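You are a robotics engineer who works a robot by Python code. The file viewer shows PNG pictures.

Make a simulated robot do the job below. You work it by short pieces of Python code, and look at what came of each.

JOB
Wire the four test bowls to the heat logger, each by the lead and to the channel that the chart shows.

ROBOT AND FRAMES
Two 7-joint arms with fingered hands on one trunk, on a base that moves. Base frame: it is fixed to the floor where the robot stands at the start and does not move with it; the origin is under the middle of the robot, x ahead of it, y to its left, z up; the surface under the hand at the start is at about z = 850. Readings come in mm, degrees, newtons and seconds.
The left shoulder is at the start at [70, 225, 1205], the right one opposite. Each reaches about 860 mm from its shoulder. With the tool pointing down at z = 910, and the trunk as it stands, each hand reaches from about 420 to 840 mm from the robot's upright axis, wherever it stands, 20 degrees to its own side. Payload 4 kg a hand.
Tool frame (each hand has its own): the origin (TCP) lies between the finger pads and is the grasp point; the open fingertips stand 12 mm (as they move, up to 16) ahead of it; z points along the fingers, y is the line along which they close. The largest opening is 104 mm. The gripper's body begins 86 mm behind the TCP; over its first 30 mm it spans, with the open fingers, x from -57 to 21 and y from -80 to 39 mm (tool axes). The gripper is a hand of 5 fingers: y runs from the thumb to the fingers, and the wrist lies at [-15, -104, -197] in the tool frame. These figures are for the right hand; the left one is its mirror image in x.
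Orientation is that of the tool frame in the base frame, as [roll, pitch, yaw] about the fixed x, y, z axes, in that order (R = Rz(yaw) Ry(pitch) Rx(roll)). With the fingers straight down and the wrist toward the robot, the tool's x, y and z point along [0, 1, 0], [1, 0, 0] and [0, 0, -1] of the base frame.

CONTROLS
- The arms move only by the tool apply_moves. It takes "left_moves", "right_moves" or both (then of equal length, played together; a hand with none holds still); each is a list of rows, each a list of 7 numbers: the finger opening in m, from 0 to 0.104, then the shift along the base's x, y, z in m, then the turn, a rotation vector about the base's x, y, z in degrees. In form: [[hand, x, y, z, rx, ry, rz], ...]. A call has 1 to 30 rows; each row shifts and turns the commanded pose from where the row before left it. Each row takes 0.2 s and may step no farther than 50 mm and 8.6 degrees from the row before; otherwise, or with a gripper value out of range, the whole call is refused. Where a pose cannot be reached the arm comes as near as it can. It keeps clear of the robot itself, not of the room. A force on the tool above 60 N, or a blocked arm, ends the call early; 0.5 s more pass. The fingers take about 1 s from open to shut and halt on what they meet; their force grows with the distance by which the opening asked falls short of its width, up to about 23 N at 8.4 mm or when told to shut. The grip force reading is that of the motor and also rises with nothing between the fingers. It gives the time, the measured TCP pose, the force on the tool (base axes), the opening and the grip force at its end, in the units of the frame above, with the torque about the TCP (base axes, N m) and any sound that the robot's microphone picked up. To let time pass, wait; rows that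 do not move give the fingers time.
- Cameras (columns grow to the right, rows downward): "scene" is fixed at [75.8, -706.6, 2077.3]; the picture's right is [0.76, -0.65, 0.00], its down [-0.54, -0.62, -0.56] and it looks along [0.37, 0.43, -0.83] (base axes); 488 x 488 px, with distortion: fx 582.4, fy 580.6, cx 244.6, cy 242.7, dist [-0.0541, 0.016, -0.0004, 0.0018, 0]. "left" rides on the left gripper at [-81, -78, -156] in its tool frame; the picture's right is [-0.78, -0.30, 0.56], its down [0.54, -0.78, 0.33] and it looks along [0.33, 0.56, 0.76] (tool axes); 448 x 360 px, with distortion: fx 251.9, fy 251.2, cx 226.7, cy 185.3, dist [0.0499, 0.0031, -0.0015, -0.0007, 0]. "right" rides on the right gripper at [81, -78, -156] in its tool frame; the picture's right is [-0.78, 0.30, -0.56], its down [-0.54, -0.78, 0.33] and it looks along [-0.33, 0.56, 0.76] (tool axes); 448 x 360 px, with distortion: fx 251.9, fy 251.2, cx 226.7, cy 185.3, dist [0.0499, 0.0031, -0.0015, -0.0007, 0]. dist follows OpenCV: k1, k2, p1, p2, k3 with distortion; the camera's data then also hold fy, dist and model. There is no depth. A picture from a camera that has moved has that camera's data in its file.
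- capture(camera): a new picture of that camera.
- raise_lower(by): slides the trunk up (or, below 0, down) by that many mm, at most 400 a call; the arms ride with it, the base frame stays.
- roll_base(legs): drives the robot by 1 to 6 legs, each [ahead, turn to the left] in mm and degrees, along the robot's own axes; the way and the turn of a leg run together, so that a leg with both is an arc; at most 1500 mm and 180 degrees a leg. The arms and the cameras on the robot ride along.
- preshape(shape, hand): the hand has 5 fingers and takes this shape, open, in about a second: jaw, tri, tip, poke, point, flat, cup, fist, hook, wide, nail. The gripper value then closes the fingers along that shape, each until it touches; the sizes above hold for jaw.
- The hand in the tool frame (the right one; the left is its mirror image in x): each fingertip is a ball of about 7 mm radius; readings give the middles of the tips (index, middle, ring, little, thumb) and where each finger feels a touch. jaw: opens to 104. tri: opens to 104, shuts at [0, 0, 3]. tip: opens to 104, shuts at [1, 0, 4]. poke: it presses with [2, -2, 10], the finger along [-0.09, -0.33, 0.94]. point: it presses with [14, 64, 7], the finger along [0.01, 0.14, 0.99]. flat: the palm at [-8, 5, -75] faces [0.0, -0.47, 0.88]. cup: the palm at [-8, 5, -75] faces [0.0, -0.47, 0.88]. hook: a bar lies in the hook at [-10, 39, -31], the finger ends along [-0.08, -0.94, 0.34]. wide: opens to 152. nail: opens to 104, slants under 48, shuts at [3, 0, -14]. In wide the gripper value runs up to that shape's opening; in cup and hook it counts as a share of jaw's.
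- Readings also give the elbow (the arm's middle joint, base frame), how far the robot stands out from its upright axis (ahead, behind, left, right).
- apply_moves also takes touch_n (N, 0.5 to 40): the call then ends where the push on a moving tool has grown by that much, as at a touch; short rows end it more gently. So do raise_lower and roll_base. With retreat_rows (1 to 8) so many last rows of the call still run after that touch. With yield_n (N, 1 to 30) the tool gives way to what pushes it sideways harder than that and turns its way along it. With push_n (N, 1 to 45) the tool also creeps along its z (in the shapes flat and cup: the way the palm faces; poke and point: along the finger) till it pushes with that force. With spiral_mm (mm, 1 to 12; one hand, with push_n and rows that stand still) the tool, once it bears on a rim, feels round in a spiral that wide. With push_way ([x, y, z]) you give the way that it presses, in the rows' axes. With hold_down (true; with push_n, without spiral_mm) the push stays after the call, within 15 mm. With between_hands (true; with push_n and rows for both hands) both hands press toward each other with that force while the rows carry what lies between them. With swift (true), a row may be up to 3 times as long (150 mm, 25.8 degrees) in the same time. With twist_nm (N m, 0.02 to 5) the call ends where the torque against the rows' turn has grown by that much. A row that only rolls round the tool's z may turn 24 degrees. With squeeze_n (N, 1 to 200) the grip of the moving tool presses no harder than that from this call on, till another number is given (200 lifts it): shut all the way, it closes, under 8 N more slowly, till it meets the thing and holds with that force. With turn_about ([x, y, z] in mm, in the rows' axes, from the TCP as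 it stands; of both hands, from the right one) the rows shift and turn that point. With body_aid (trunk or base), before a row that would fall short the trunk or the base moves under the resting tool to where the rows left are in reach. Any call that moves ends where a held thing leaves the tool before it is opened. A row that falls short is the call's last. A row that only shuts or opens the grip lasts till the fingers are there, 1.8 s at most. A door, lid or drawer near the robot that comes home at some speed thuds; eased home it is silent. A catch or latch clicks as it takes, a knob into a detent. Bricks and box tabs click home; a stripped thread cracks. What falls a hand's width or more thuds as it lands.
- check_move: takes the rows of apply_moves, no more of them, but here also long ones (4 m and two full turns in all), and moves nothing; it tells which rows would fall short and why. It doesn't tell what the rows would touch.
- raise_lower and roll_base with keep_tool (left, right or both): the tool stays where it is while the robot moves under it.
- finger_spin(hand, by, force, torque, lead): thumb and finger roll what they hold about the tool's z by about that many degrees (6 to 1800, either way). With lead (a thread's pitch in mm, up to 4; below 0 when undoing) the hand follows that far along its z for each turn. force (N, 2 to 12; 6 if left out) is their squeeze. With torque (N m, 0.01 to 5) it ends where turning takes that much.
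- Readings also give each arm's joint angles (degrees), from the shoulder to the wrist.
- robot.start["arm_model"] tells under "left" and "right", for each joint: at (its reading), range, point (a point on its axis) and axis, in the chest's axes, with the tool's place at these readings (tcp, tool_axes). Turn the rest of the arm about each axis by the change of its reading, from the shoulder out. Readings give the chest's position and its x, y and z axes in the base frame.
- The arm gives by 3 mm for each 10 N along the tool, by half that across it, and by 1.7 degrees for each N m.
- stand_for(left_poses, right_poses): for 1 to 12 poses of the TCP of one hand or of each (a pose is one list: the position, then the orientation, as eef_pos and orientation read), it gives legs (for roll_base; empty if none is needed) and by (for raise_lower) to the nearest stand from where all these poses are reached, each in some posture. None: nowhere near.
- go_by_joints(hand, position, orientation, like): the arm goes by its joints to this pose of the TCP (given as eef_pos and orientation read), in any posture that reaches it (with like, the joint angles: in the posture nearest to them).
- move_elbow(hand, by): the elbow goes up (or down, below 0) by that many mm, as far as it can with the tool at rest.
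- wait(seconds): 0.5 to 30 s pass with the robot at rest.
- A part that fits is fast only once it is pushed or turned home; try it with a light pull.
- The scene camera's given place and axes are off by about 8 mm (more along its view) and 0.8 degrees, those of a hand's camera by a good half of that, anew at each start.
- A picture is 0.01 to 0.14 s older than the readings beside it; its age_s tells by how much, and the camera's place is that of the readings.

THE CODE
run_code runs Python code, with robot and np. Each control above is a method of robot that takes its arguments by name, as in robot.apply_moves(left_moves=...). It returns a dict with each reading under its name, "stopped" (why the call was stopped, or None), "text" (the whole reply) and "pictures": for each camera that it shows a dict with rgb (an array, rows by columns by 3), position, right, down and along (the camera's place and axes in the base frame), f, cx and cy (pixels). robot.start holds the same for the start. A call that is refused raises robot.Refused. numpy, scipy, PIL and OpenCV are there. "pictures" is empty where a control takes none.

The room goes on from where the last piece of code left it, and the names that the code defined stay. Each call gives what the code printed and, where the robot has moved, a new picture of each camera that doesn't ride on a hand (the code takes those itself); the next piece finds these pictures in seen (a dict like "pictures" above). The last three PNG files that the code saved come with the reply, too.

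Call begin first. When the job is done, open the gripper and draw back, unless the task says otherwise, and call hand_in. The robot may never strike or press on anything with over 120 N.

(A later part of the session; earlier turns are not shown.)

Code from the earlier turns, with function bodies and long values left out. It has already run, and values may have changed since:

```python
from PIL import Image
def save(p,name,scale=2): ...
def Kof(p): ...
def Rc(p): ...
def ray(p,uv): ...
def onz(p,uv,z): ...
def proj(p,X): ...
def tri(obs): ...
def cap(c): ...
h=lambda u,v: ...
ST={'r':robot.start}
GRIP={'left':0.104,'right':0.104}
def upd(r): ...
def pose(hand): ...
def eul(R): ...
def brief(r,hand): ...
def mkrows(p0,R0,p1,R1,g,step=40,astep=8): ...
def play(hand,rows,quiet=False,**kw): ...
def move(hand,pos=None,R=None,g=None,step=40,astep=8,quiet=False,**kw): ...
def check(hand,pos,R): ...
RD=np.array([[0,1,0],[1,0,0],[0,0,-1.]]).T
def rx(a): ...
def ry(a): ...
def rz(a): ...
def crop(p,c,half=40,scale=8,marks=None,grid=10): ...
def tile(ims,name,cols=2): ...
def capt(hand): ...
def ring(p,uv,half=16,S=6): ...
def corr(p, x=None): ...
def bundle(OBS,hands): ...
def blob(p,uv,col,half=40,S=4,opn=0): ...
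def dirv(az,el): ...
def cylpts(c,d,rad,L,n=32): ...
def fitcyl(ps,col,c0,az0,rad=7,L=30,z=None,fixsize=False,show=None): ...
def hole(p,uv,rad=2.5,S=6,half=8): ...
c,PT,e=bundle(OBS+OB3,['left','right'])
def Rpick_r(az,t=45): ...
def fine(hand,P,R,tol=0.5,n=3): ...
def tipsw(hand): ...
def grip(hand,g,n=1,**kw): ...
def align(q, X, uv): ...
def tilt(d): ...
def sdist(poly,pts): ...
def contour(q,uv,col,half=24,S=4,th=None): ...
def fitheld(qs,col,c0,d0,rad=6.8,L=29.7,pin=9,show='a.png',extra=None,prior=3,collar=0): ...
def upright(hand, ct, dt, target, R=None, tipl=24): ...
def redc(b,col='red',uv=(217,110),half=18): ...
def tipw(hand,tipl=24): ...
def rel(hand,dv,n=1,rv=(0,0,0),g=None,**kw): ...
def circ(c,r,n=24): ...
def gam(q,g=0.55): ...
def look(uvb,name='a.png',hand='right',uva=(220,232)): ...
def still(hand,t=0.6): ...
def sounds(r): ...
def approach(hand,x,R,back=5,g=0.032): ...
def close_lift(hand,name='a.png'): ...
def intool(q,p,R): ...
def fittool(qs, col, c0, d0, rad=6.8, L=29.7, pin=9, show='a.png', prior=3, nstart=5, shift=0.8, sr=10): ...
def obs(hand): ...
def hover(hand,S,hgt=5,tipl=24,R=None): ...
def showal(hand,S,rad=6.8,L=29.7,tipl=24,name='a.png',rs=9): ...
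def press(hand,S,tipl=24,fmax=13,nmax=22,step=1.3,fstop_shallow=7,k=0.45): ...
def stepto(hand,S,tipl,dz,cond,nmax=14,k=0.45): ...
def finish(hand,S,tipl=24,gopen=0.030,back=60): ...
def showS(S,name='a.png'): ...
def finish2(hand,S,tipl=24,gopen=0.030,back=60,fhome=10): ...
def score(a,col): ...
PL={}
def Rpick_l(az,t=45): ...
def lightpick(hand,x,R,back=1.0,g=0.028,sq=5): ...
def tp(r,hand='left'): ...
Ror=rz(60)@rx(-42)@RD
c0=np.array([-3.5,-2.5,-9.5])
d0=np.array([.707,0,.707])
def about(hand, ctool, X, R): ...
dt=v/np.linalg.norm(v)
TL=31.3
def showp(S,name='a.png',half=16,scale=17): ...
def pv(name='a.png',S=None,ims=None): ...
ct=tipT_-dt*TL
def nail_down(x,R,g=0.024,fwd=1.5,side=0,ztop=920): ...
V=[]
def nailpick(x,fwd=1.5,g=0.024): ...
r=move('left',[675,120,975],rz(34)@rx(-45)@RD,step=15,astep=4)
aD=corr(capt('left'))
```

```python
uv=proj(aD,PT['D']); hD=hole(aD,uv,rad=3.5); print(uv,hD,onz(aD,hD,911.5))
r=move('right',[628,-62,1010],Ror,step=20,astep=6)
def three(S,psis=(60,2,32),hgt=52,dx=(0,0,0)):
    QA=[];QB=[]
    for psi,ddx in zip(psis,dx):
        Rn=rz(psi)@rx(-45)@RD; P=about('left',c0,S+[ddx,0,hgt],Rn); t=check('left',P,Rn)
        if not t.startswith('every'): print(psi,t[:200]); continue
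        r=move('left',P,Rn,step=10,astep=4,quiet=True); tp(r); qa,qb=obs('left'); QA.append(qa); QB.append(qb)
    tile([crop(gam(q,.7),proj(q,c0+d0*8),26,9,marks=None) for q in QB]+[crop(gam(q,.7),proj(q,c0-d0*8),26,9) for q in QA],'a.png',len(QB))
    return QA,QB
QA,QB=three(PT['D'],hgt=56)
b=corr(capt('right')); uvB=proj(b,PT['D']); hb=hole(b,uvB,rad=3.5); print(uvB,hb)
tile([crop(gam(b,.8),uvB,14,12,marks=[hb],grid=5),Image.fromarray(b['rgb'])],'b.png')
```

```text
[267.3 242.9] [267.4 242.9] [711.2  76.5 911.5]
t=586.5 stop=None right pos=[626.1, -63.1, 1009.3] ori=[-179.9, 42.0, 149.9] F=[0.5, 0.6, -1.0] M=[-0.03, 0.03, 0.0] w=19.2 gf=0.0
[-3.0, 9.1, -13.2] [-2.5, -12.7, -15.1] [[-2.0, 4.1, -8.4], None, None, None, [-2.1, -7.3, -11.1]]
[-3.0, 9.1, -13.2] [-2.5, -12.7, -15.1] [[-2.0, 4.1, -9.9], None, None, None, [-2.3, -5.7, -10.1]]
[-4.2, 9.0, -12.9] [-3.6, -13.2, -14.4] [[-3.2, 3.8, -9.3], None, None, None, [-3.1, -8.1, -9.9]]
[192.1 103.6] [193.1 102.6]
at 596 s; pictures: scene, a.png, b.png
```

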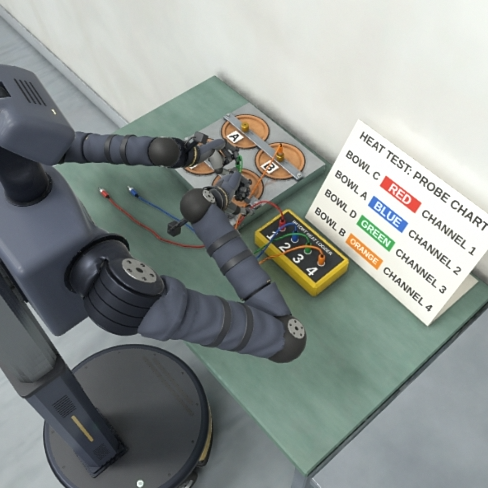

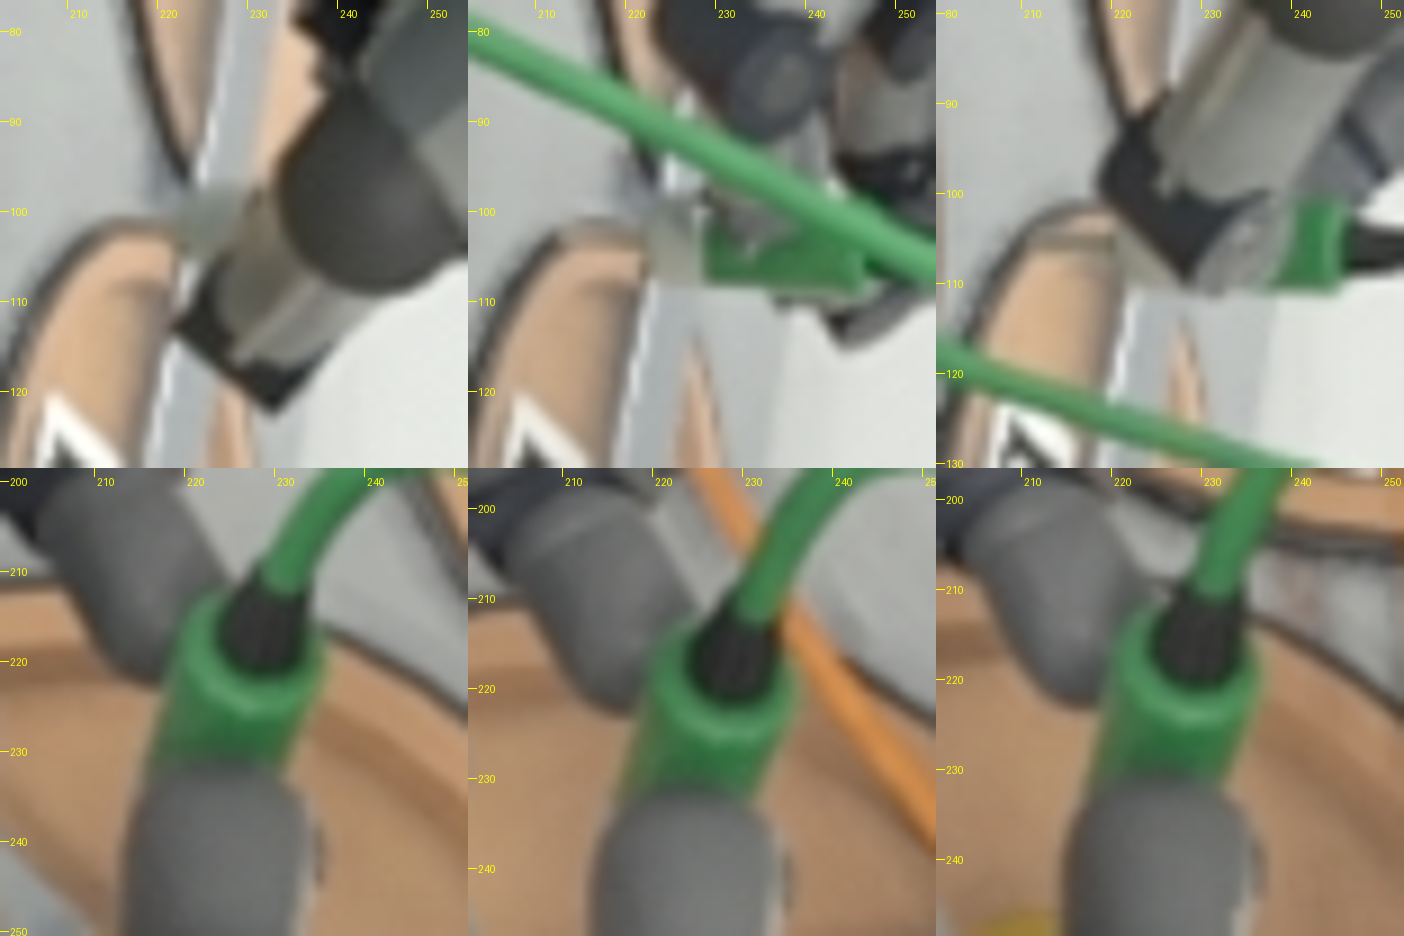

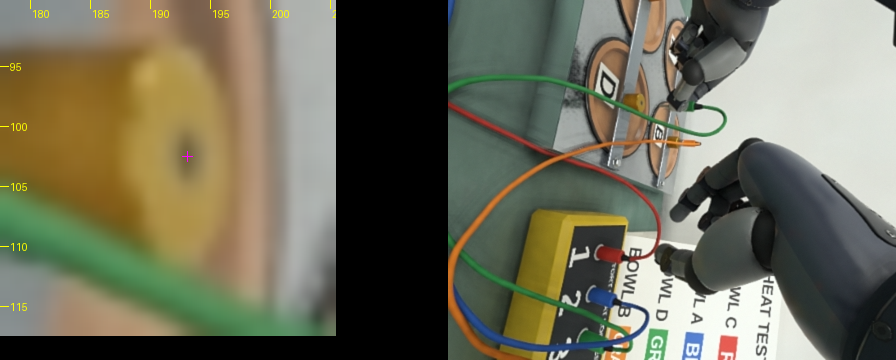

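```python
def setprobe(QA,QB,tips,backs,own,off):
    global ct,dt
    tT=tri([(q,np.array(uv)+off) for q,uv in zip(QB,tips) if uv is not None]); print(tT)
    bT=tri([(q,np.array(uv)+off) for q,uv in zip(QB,backs) if uv is not None]+[(QA[-1],own)]); print(bT)
    v=tT[0]-bT[0]; print(np.linalg.norm(v),np.round(v/np.linalg.norm(v),3).tolist())
    dt=v/np.linalg.norm(v); ct=tT[0]-dt*TL
setprobe(QA,QB,[(212,101.5),(212.3,102.7),(211,105.3)],[None,(246,103.7),(245.3,105.8)],(228.7,218.5),uvB-hb)
SD=np.array([711.1,76.6,911.5])
hover('left',SD,4,tipl=TL,R=rz(30)@rx(-45)@RD)
a,b=showp(SD)
```

```text
(array([18.5, -1.6, 13.1]), [array([0.7, 0.3]), array([-0.2,  0.3]), array([-0.5, -0.7])])
(array([-12.8,  -1.3, -17.2]), [array([0.2, 0.1]), array([-0.3, -0.4]), array([ 0.6, -0.1])])
43.64426673911567 [0.718, -0.007, 0.696]
tip-S [-0.1  0.3  1.1] tilt [0.  0.4] ori [179.1  45.6 119.2]
tip-S [-0.1  0.3  1.1]
at 599 s; pictures: scene, a.png
```

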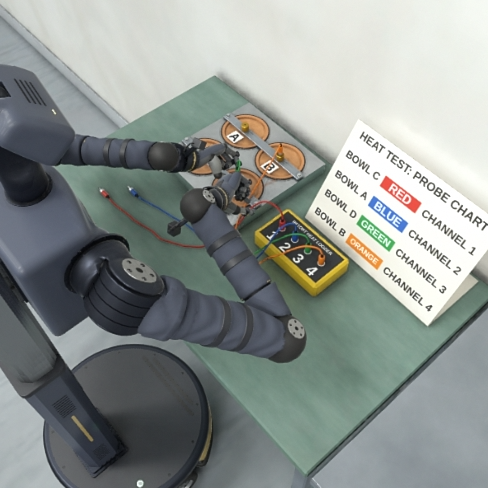

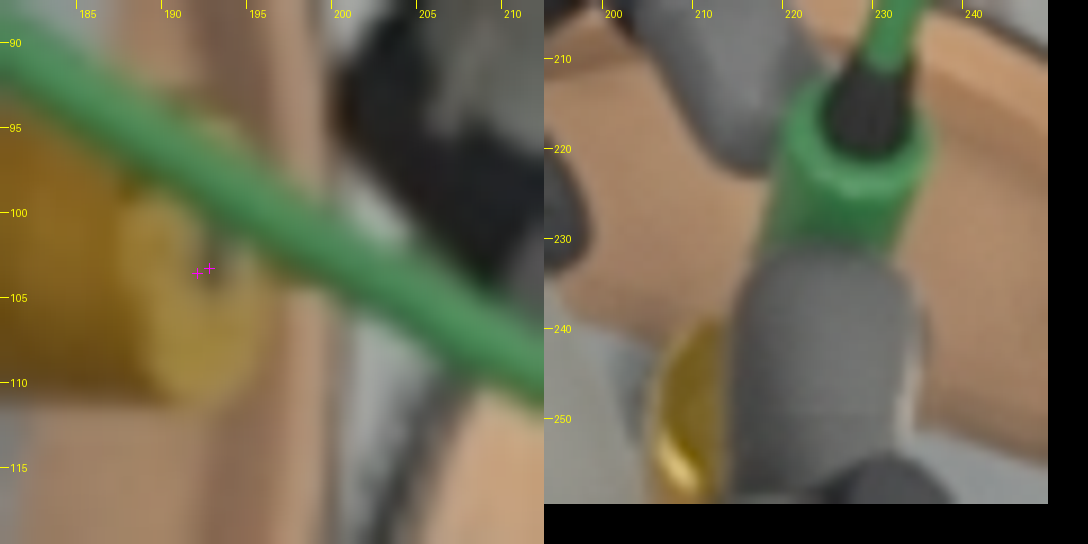

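```python
rel('right',[5,-28,0],3,quiet=True); upd(robot.wait(seconds=0.5))
a,b=showp(SD)
```

```text
tip-S [-0.1  0.3  1.2]
at 600 s; pictures: scene, a.png
```

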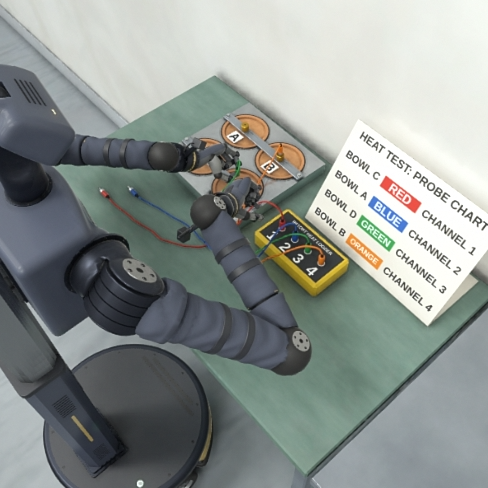

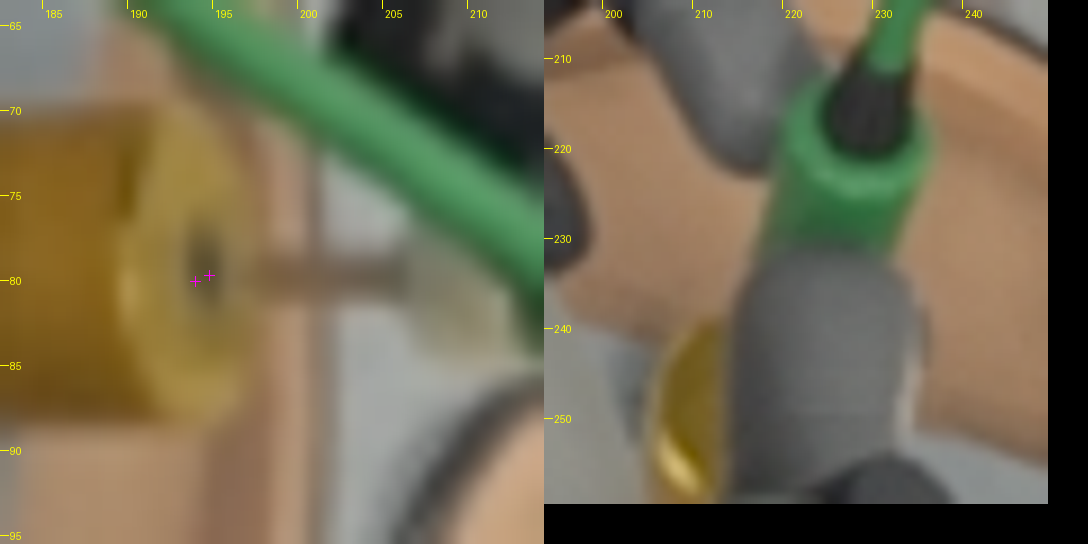

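```python
p,R=pose('left'); ct=ct+R.T@np.array([0,0,1.8])
rel('left',[0,0.3,-0.8],1,quiet=True,squeeze_n=10)
snap=press('left',SD,TL,fmax=3.5,nmax=9,step=1.0,fstop_shallow=2.5,k=0.3); tp(ST['r'])
a,b=showp(SD); pv('b.png',SD)
```

```text
0 tip [0.1 0.1 3.9] F [-0.2 -0.2 -0.2] w 5.6 gf 3.9 []
1 tip [ 0.7 -0.4  1.6] F [ 0.4  0.7 -0.9] w 5.6 gf 4.5 []
2 tip [ 1.5 -0.9  0.6] F [-0.5  0.8  0.4] w 5.6 gf 4.8 []
3 tip [ 0.7 -0.9  0.1] F [0.5 0.2 0.2] w 5.7 gf 4.6 []
4 tip [ 0.6 -0.4 -0.9] F [-0.8 -0.5  0.3] w 5.5 gf 4.0 []
5 tip [ 0.7 -0.4 -0.9] F [-1.   0.4  1.2] w 5.5 gf 4.9 []
6 tip [-0.  -1.3 -1.8] F [-0.6  0.3  1.1] w 5.5 gf 4.5 []
7 tip [ 0.5 -0.5 -2.9] F [ 0.1 -0.1  3.2] w 5.5 gf 6.1 []
8 tip [ 0.4 -0.1 -2.2] F [ 0.1 -0.6  2.3] w 6.1 gf 5.2 []
[-3.8, 8.8, -14.4] [-3.8, -13.0, -15.2] [[-3.2, 3.4, -9.0], None, None, None, [-3.6, -8.0, -9.0]]
tip-S [ 0.4 -0.1 -2.2]
at 610 s; pictures: scene, a.png, b.png
```

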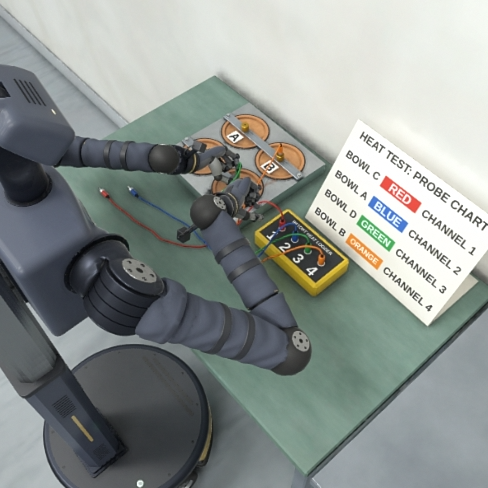

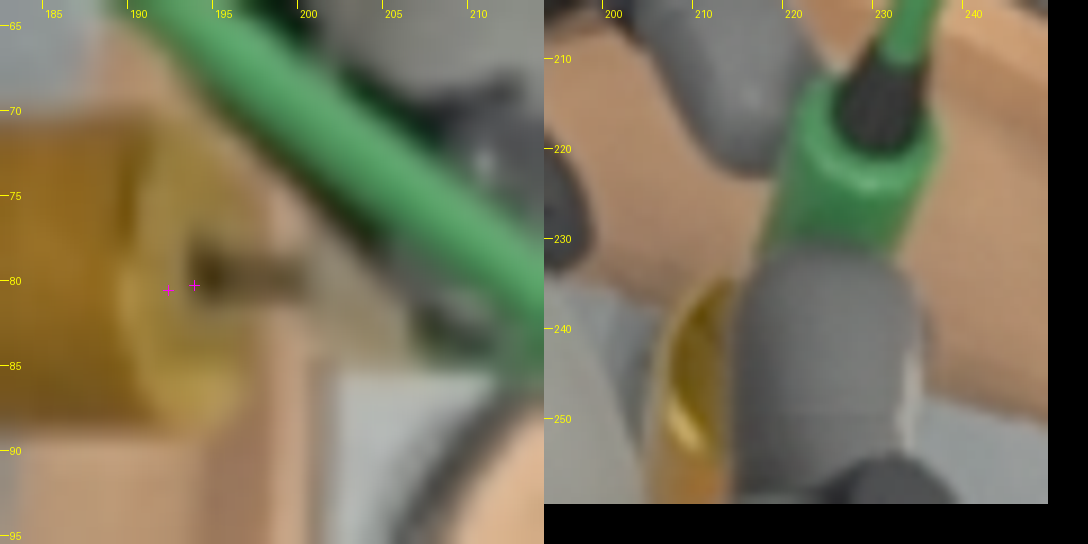

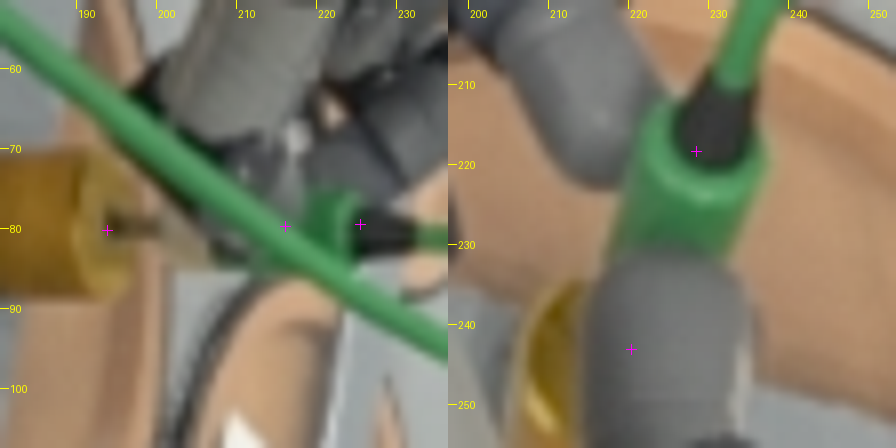

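```python
rel('left',[-0.3,0.8,-1.0],1,quiet=True,squeeze_n=12)
snap=press('left',SD,TL,fmax=5.3,nmax=6,step=1.0,fstop_shallow=5.5,k=0.3); tp(ST['r'])
a,b=showp(SD); pv('b.png',SD)
```

```text
0 tip [-1.3  2.4 -4.9] F [ 0.4 -0.2  3.4] w 5.7 gf 12.2 []
1 tip [-0.4  1.4 -7.5] F [-0.7  0.1  2.7] w 5.7 gf 11.7 []
2 tip [-0.9  1.6 -6.8] F [-0.6 -0.2  2.7] w 5.7 gf 12.0 []
3 tip [-0.8  1.1 -6.9] F [-0.9  0.5  2.7] w 5.7 gf 12.6 []
4 tip [-0.5  1.1 -9. ] F [-0.5 -0.5  3.4] w 5.7 gf 12.0 []
5 tip [-0.9  2.2 -9.3] F [-0.6  0.4  5.5] w 5.9 gf 12.0 []
[-3.9, 8.6, -13.5] [-3.8, -13.0, -15.2] [[-4.8, 4.0, -8.0], None, None, None, [-4.0, -8.2, -8.4]]
tip-S [-0.9  2.2 -9.3]
at 616 s; pictures: scene, a.png, b.png
```

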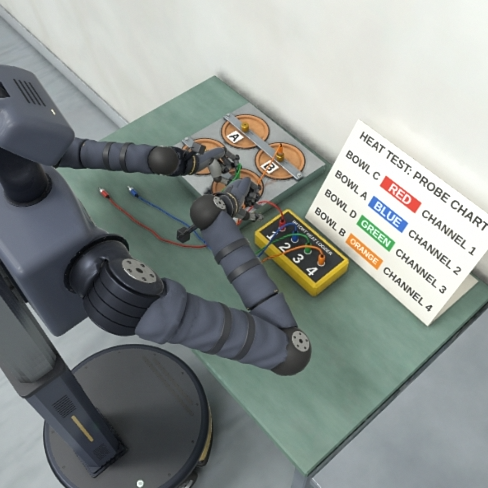

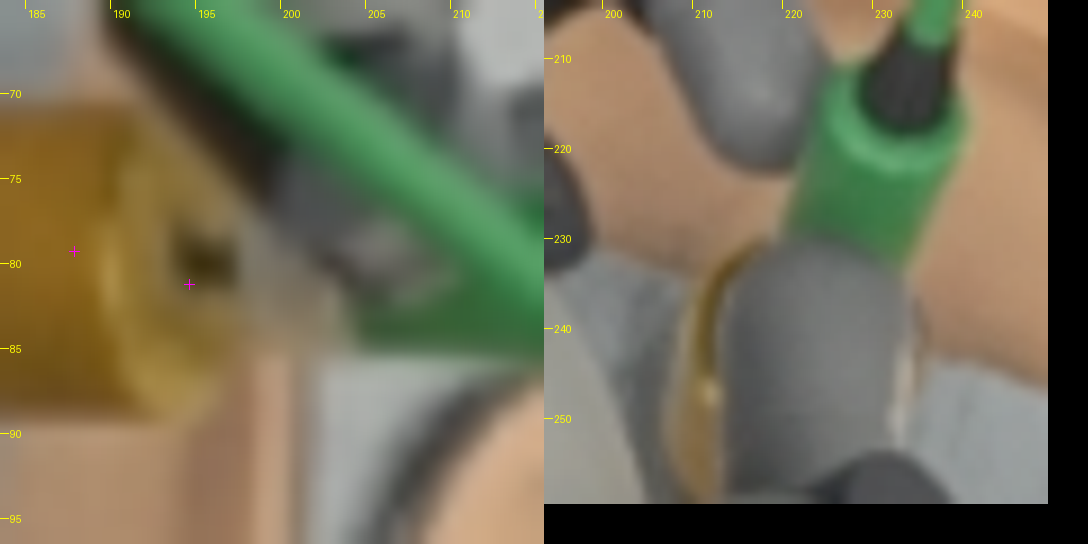

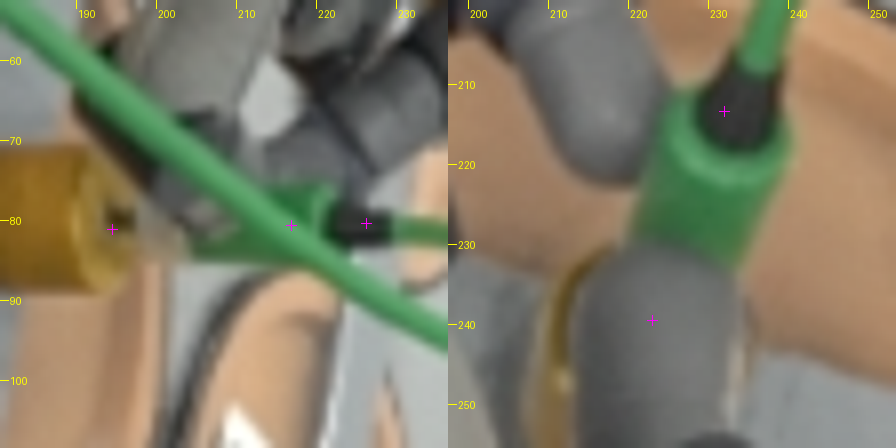

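```python
def regrip_pos(S,hc,outside=0.8):
    rel('left',[0,0,2.0],1,quiet=True)
    r=grip('left',0.015,2,quiet=True); print(sounds(r)); upd(robot.wait(seconds=0.5))
    p,R=pose('left'); fd=R@np.array([-.707,0,.707]); fd[2]=0; fd/=np.linalg.norm(fd)
    tgt=S+[0,0,hc]-outside*fd
    m=tipsw('left')[[0,4]].mean(0); print('mid',m-S)
    rel('left',tgt-m,4,quiet=True); F=still('left',0.5)
    m=tipsw('left')[[0,4]].mean(0); print('mid',m-S,'wanted',tgt-S); return fd
fd=regrip_pos(SD,26.5)
a,b=pv('a.png',SD); print(proj(a,tipsw('left')[[0,4]]))
```

```text
[]
mid [-2.8  6.  24.3]
t=620.4 stop=None left pos=[716.2, 68.9, 926.4] ori=[179.1, 45.7, 119.2] F=[-0.3, -0.4, 1.4] M=[-0.02, -0.01, -0.02] w=15.3 gf=0.1
mid [ 0.8 -1.  26.9] wanted [-0.4  0.7 26.5]
[[214.8 208.1]
 [226.  244.7]]
at 620 s; pictures: scene, a.png
```

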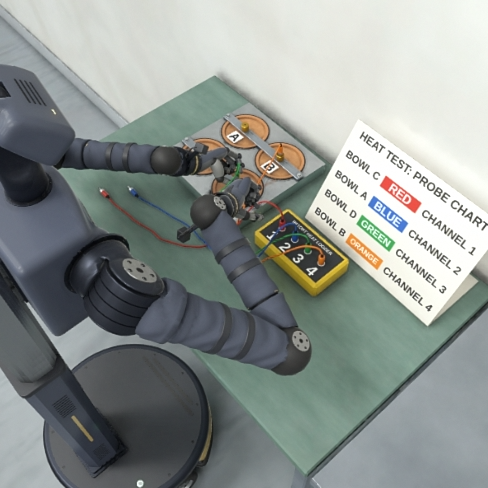

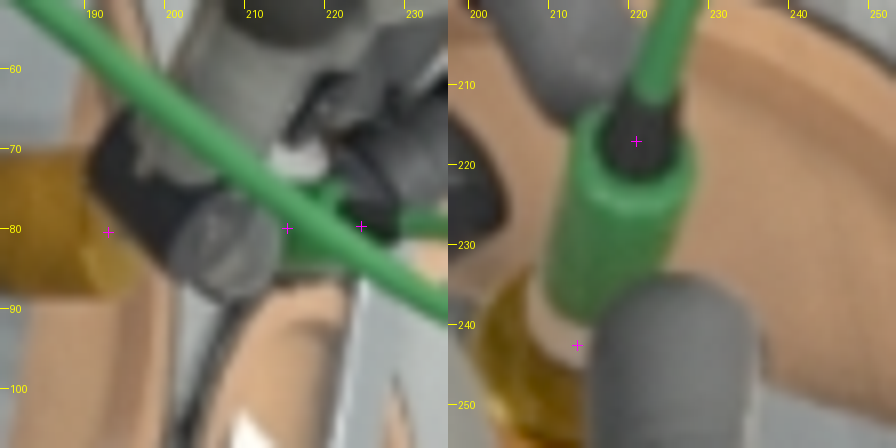

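```python
rel('left',-2.6*fd,2,quiet=True); F=still('left',0.5); print(tipsw('left')[[0,4]].mean(0)-SD)
a,b=pv('a.png',SD)
```

```text
t=621.6 stop=None left pos=[716.5, 70.9, 924.0] ori=[179.1, 45.6, 119.2] F=[-0.5, -0.2, 0.5] M=[0.01, -0.01, -0.02] w=15.3 gf=0.1
[ 1.1  0.9 24.5]
at 622 s; pictures: scene, a.png
```

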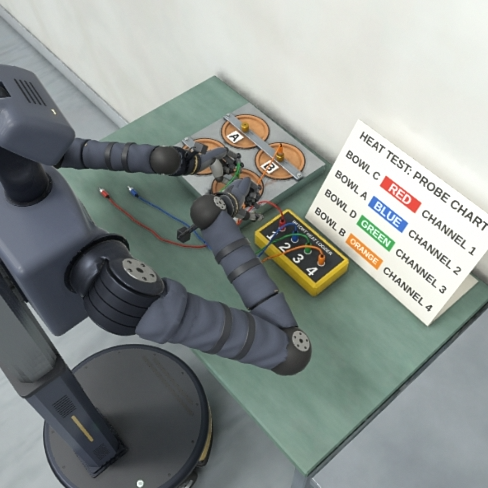

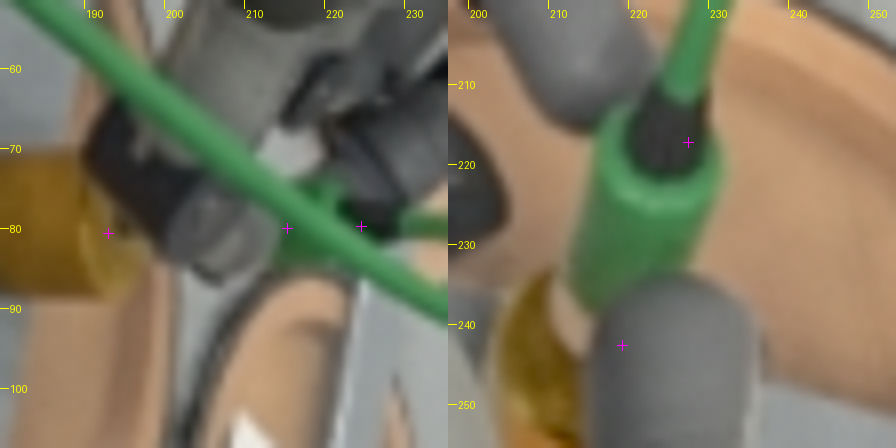

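```python
ims=[]
r=grip('left',0.0,3,squeeze_n=17); tp(r); F=still('left',0.6); pv(S=SD,ims=ims)
p,R=pose('left'); ct=R.T@(SD+[0,0,-7]-p)-dt*TL
snap=press('left',SD,TL,fmax=13,nmax=14,step=1.2,fstop_shallow=14,k=0.3); tp(ST['r'])
a,b=pv(S=SD,ims=ims); tile(ims,'a.png')
```

```text
t=623.1 stop=None left pos=[714.5, 71.5, 924.5] ori=[179.4, 45.7, 119.4] F=[-1.7, -1.1, -0.6] M=[0.01, -0.01, -0.01] w=5.4 gf=16.9
[-5.2, 8.6, -13.0] [-3.3, -11.9, -14.8] [[-3.8, 4.3, -13.3], None, None, None, [-2.0, -7.0, -11.7]]
t=623.7 stop=None left pos=[716.6, 71.5, 925.4] ori=[179.3, 45.7, 119.4] F=[1.0, -1.6, 0.4] M=[0.03, -0.1, 0.0] w=5.4 gf=17.3
0 tip [-0.1  0.4 -7.2] F [ 0.6 -0.4  3.1] w 5.3 gf 17.0 []
1 tip [-0.1  0.2 -8.1] F [0.9 0.7 4.3] w 5.4 gf 17.2 []
2 tip [-0.5  0.4 -8.6] F [ 0.7 -0.7  5.1] w 5.5 gf 16.9 []
3 tip [-0.9  1.3 -8.8] F [ 0.4 -1.2  5.5] w 5.5 gf 17.0 []
4 tip [-0.7  1.4 -9.2] F [ 2.1 -1.3  7. ] w 6.1 gf 16.9 []
5 tip [  0.5   0.1 -10.3] F [2.3 0.3 7.9] w 6.3 gf 16.9 []
6 tip [  0.7  -1.  -10. ] F [ 0.7 -0.8  8.6] w 6.7 gf 17.5 []
7 tip [ 0.7 -0.6 -9.4] F [ 0.5  0.  10.8] w 6.9 gf 16.8 []
8 tip [  0.1   0.  -11.5] F [0.9 0.5 9.9] w 6.9 gf 16.7 []
9 tip [  0.2  -1.  -14.4] F [ 0.5 -0.9  7.7] w 6.9 gf 17.0 ['heard: snap']
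[-3.7, 9.5, -15.2] [-2.9, -13.0, -15.3] [[-1.1, 3.2, -10.8], None, None, None, [-2.5, -7.8, -12.9]]
at 634 s; pictures: scene, a.png
```

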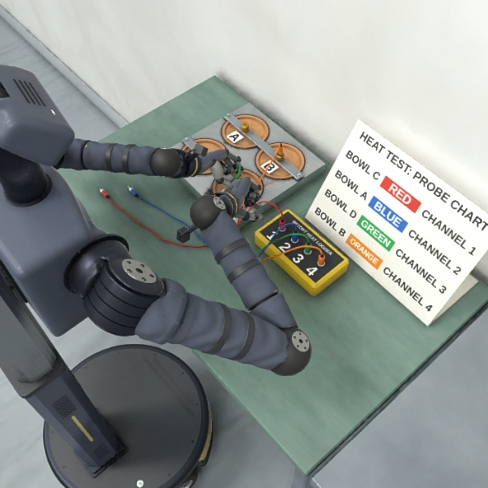

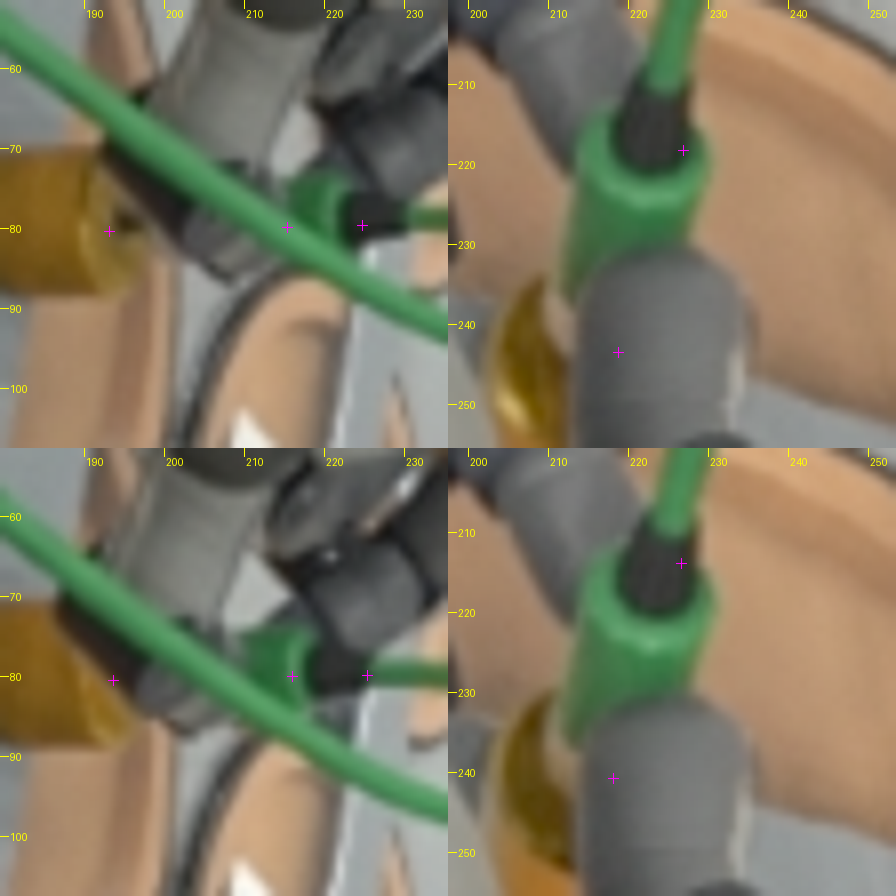

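```python
def release(S):
    stepto('left',S,TL,-1.0,lambda f:f>11,5)
    stepto('left',S,TL,1.5,lambda f:f<4.5,7)
    r=grip('left',0.016,2,quiet=True); s=sounds(r); r=grip('left',0.028,2,quiet=True); s+=sounds(r)
    p,R=pose('left'); r=rel('left',-R[:,2]*20,3,quiet=True); s+=sounds(r)
    r=rel('left',-R[:,2]*40+[0,0,15],4); print(s+sounds(r))
    b=corr(capt('right')); a=corr(capt('left'))
    tile([crop(gam(q,.8),proj(q,S+[0,0,15]),28,9) for q in (b,a)],'c.png')
release(SD)
move('right',[640,-190,1090],rz(50)@rx(-30)@RD,step=25)
move('left',[620,230,1020],rz(15)@rx(-20)@RD,step=30)
V=[]
for P,R in [([540,340,950],RD),([520,360,940],rz(-25)@RD)]:
    r=move('left',P,R,quiet=True); upd(robot.wait(seconds=0.8)); V.append(capt('left'))
tile([Image.fromarray(p['rgb']).resize((672,540),Image.BICUBIC) for p in V],'a.png',2)
save(cap('scene'),'b.png')
```

```text
n 5 tip [  0.6  -2.5 -15.6] F [-0.8 -0.6 12.2] []
n 5 tip [  0.1  -5.5 -14.3] F [ 2.3 -4.3  3.6] []
t=648.8 stop=None left pos=[695.9, 105.7, 971.2] ori=[179.1, 45.7, 119.4] F=[0.5, -0.3, 0.2] M=[-0.02, 0.0, 0.01] w=27.7 gf=0.0
[]
t=650.6 stop=None right pos=[639.4, -190.2, 1089.5] ori=[179.7, 30.1, 139.9] F=[0.1, -0.6, -0.8] M=[-0.02, 0.0, -0.03] w=19.2 gf=0.1
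t=652.2 stop=None left pos=[617.6, 232.1, 1021.3] ori=[-179.9, 20.2, 105.1] F=[-0.3, -0.1, 0.2] M=[0.0, -0.01, -0.02] w=28.0 gf=0.0
at 656 s; pictures: scene, c.png, a.png, b.png
```

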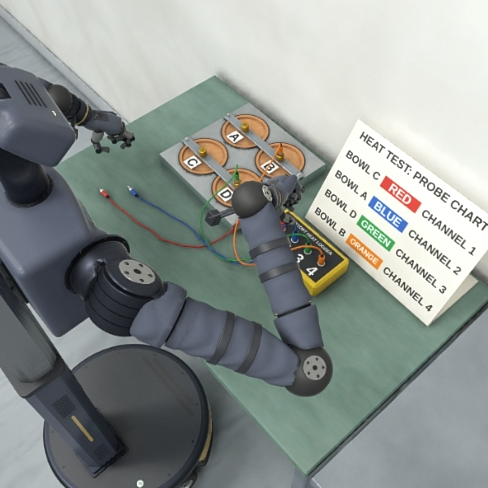

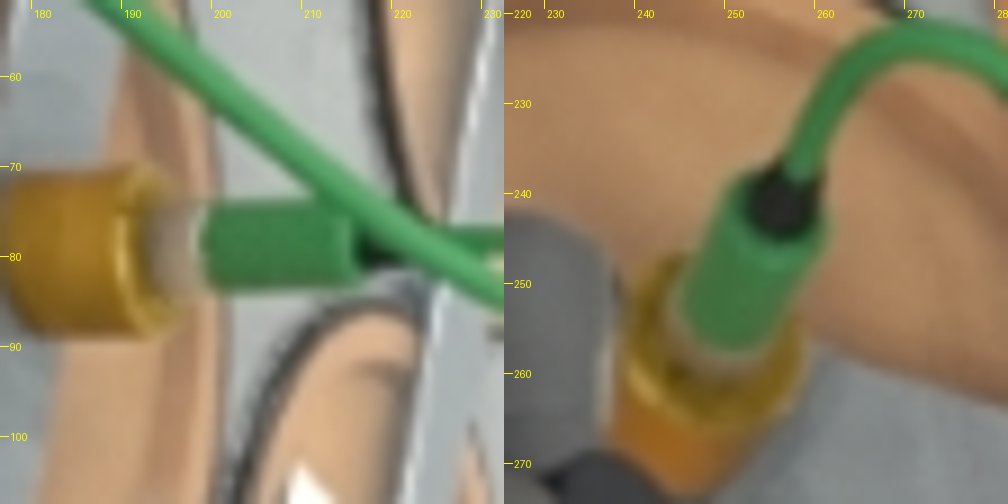

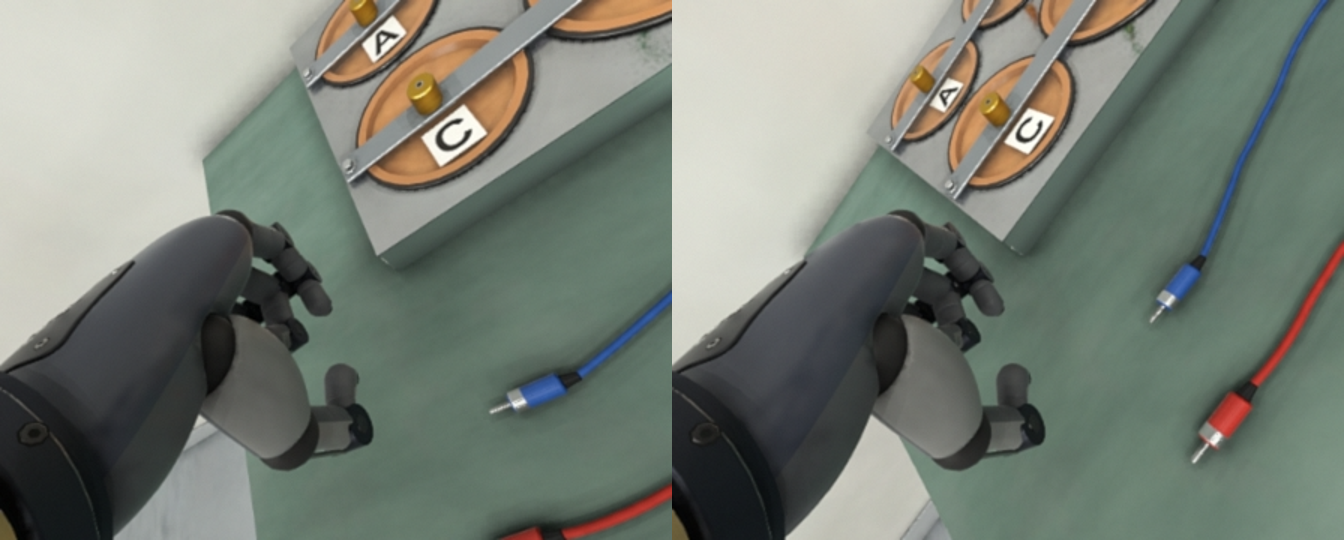

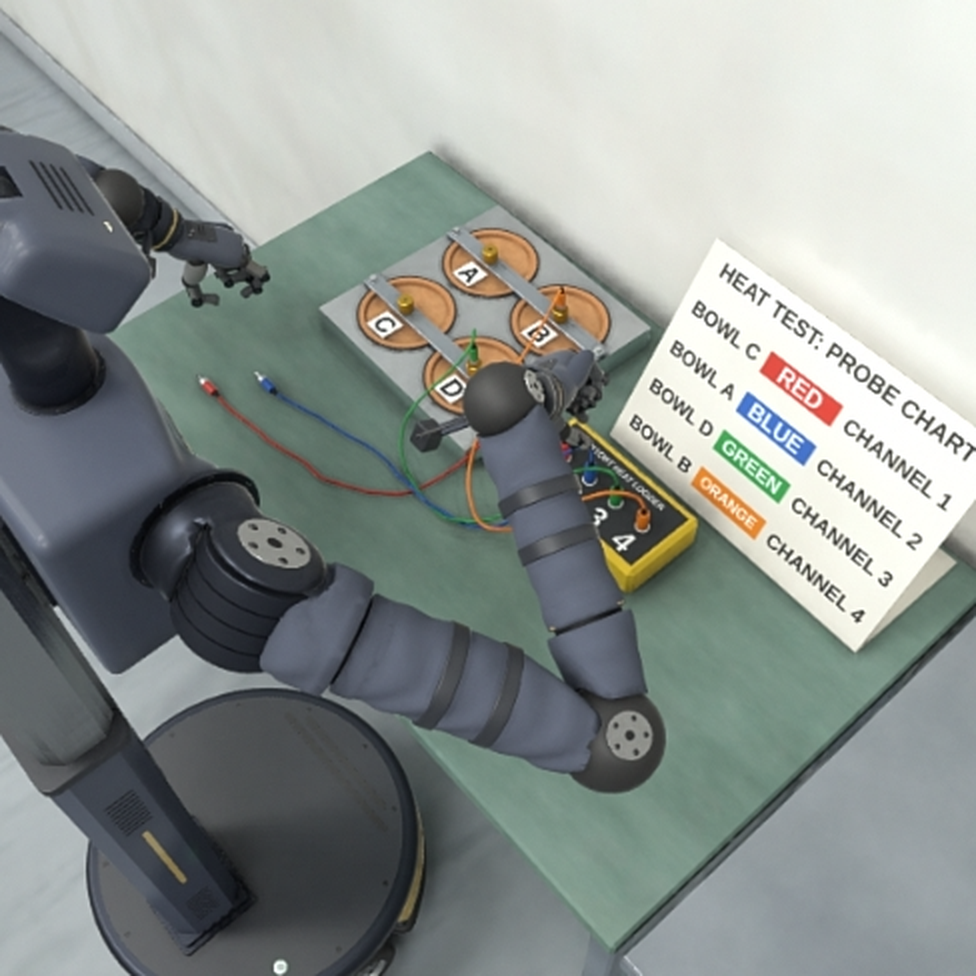

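```python
cb=onz(corr(V[0]),(363,259),855.3)
PL['blue']=fitcyl(V,'blue',cb,88,rad=5.7,L=21.2,z=855.3,fixsize=True,show='b.png')
cr=onz(corr(V[1]),(373,273),855.3)
PL['red']=fitcyl(V[1:],'red',cr,88,rad=5.7,L=21.2,z=855.3,fixsize=True)
nailpick(PL['blue'])
```

```text
blue [501.5 273.2 855.3  89.5   5.7  21.2] n 2 rms [0.8, 1.2]
red [438.5 322.7 855.3  91.2   5.7  21.2] n 1 rms [0.5]
every row is in reach
left fingertips at the last pose, as n
t=663.2 stop=stopped in row 10 (left hand): the force on the tool changed by as much as was asked; the commanded pose now lies on the row's line, as far along as the tool got left pos=[502.9, 286.0, 849.7] ori=[179.9, -45.0, 89.8] F=[0.1, 0.3, 0.8] M=[0.01, 0.01, -0.01] w=24.1 gf=0.1
[[-6.4, 16.0, -6.2], None, None, None, [-7.7, -15.3, -9.1]] tips [[523.  274.4 856.9]
 [482.9 274.1 859.2]] mid-target [ 1.4 -0.4  2.8]
t=663.7 stop=None left pos=[503.0, 286.1, 849.7] ori=[179.9, -45.0, 89.8] F=[-0.4, 1.3, 1.4] M=[0.01, -0.01, 0.0] w=24.1 gf=0.0
t=664.6 stop=None left pos=[503.1, 286.1, 849.5] ori=[179.8, -45.0, 89.9] F=[0.5, 0.4, 2.6] M=[-0.05, 0.01, -0.03] w=24.0 gf=0.0
t=665.7 stop=None left pos=[504.9, 285.3, 850.4] ori=[179.7, -44.9, 89.9] F=[0.3, 0.3, 2.5] M=[0.0, -0.05, 0.02] w=7.9 gf=5.1
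[-3.2, 10.2, -13.5] [-2.3, -13.9, -15.3] [[-6.4, 4.9, -7.6], None, None, None, [-2.4, -7.4, -13.5]]
t=666.7 stop=None left pos=[503.1, 286.4, 859.1] ori=[-179.9, -44.9, 89.7] F=[0.6, -0.3, 0.3] M=[0.02, 0.0, -0.01] w=7.5 gf=2.8
[-3.2, 10.2, -13.5] [-3.8, -12.9, -14.7] [[-2.4, 4.1, -12.0], None, None, None, [-2.7, -7.1, -12.7]]
t=668.6 stop=None left pos=[503.2, 286.5, 859.1] ori=[-179.9, -44.9, 89.7] F=[0.5, 1.0, -0.6] M=[0.02, -0.03, 0.0] w=6.4 gf=6.5
[-3.5, 9.0, -12.2] [-3.8, -12.9, -14.7] [[-1.4, 4.4, -10.5], None, None, None, [-2.5, -7.1, -11.5]]
at 669 s; pictures: scene, b.png, a.png
```

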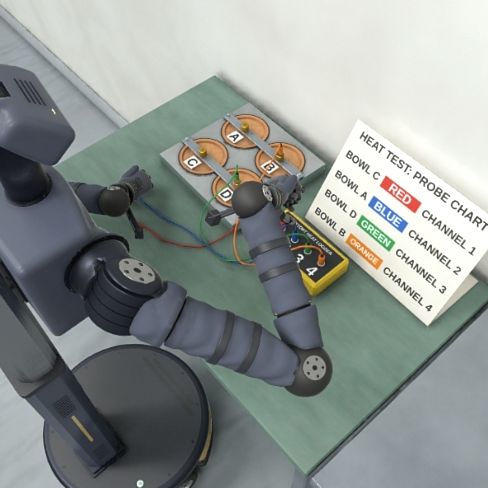

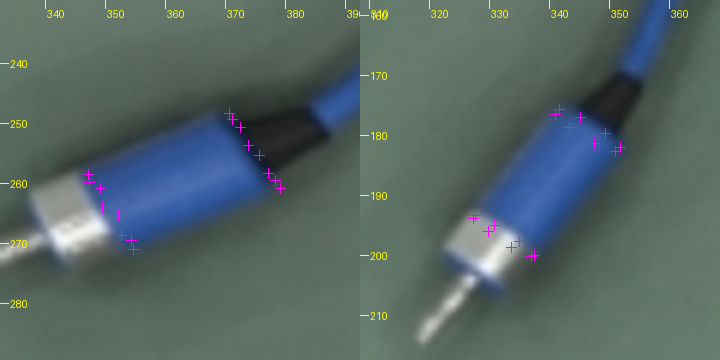

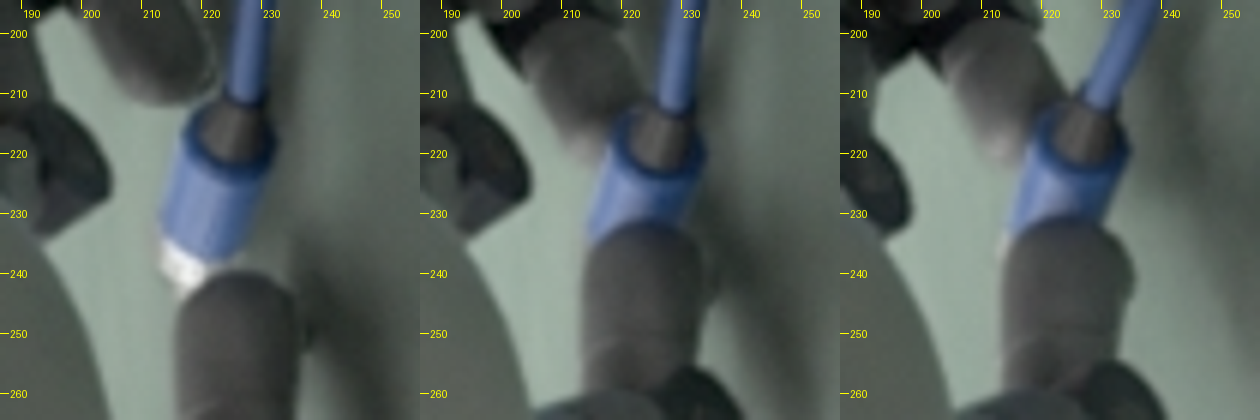

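```python
r=move('left',[515,260,925],Rpick_l(90,35),step=12,astep=4); tp(r)
r=move('left',[580,220,975],Rpick_l(95,5),step=15,astep=4); tp(r)
r=move('left',[690,185,985],rz(34)@rx(-45)@RD,step=15,astep=4); tp(r)
ims=[Image.fromarray(capt('left')['rgb'])]
r=move('left',[770,195,980],rz(34)@rx(-45)@RD,step=10); tp(r); still('left',1)
aA=corr(capt('left')); ims.append(Image.fromarray(aA['rgb'])); ims.append(Image.fromarray(capt('right')['rgb']))
tile(ims,'a.png',3); save(cap('scene'),'b.png')
```

```text
t=670.6 stop=None left pos=[513.3, 259.1, 925.4] ori=[-180.0, -35.0, 90.0] F=[0.6, 0.2, 0.5] M=[0.0, 0.0, -0.02] w=6.3 gf=6.5
[-3.5, 9.0, -12.2] [-3.8, -12.9, -14.7] [[-1.9, 3.1, -9.3], None, None, None, [-1.8, -8.4, -10.0]]
t=672.7 stop=None left pos=[580.1, 221.2, 975.0] ori=[179.9, -5.0, 95.0] F=[0.6, -0.1, -0.2] M=[0.0, 0.01, 0.0] w=6.3 gf=7.0
[-4.6, 9.2, -12.8] [-3.8, -12.9, -14.7] [[-1.2, 3.7, -10.0], None, None, None, [-2.2, -7.8, -11.8]]
t=676.0 stop=None left pos=[689.5, 186.1, 985.0] ori=[179.8, 45.2, 123.8] F=[0.5, 0.0, 0.0] M=[0.0, -0.03, -0.02] w=6.0 gf=6.3
[-3.3, 8.2, -14.3] [-2.2, -14.6, -13.9] [[-1.6, 2.7, -9.0], None, None, None, [-3.2, -7.7, -11.6]]
t=678.2 stop=None left pos=[769.6, 194.8, 979.3] ori=[-179.8, 45.0, 124.3] F=[-0.4, 0.8, -0.8] M=[-0.01, 0.01, 0.01] w=5.1 gf=6.7
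[-4.5, 8.7, -13.1] [-2.1, -12.7, -14.4] [[-0.4, 2.9, -8.4], None, None, None, [-3.4, -7.8, -10.4]]
t=679.2 stop=None left pos=[769.3, 194.9, 979.3] ori=[-180.0, 45.1, 124.1] F=[-0.2, 0.0, -0.2] M=[-0.02, -0.01, -0.02] w=5.5 gf=6.9
at 679 s; pictures: scene, a.png, b.png
```

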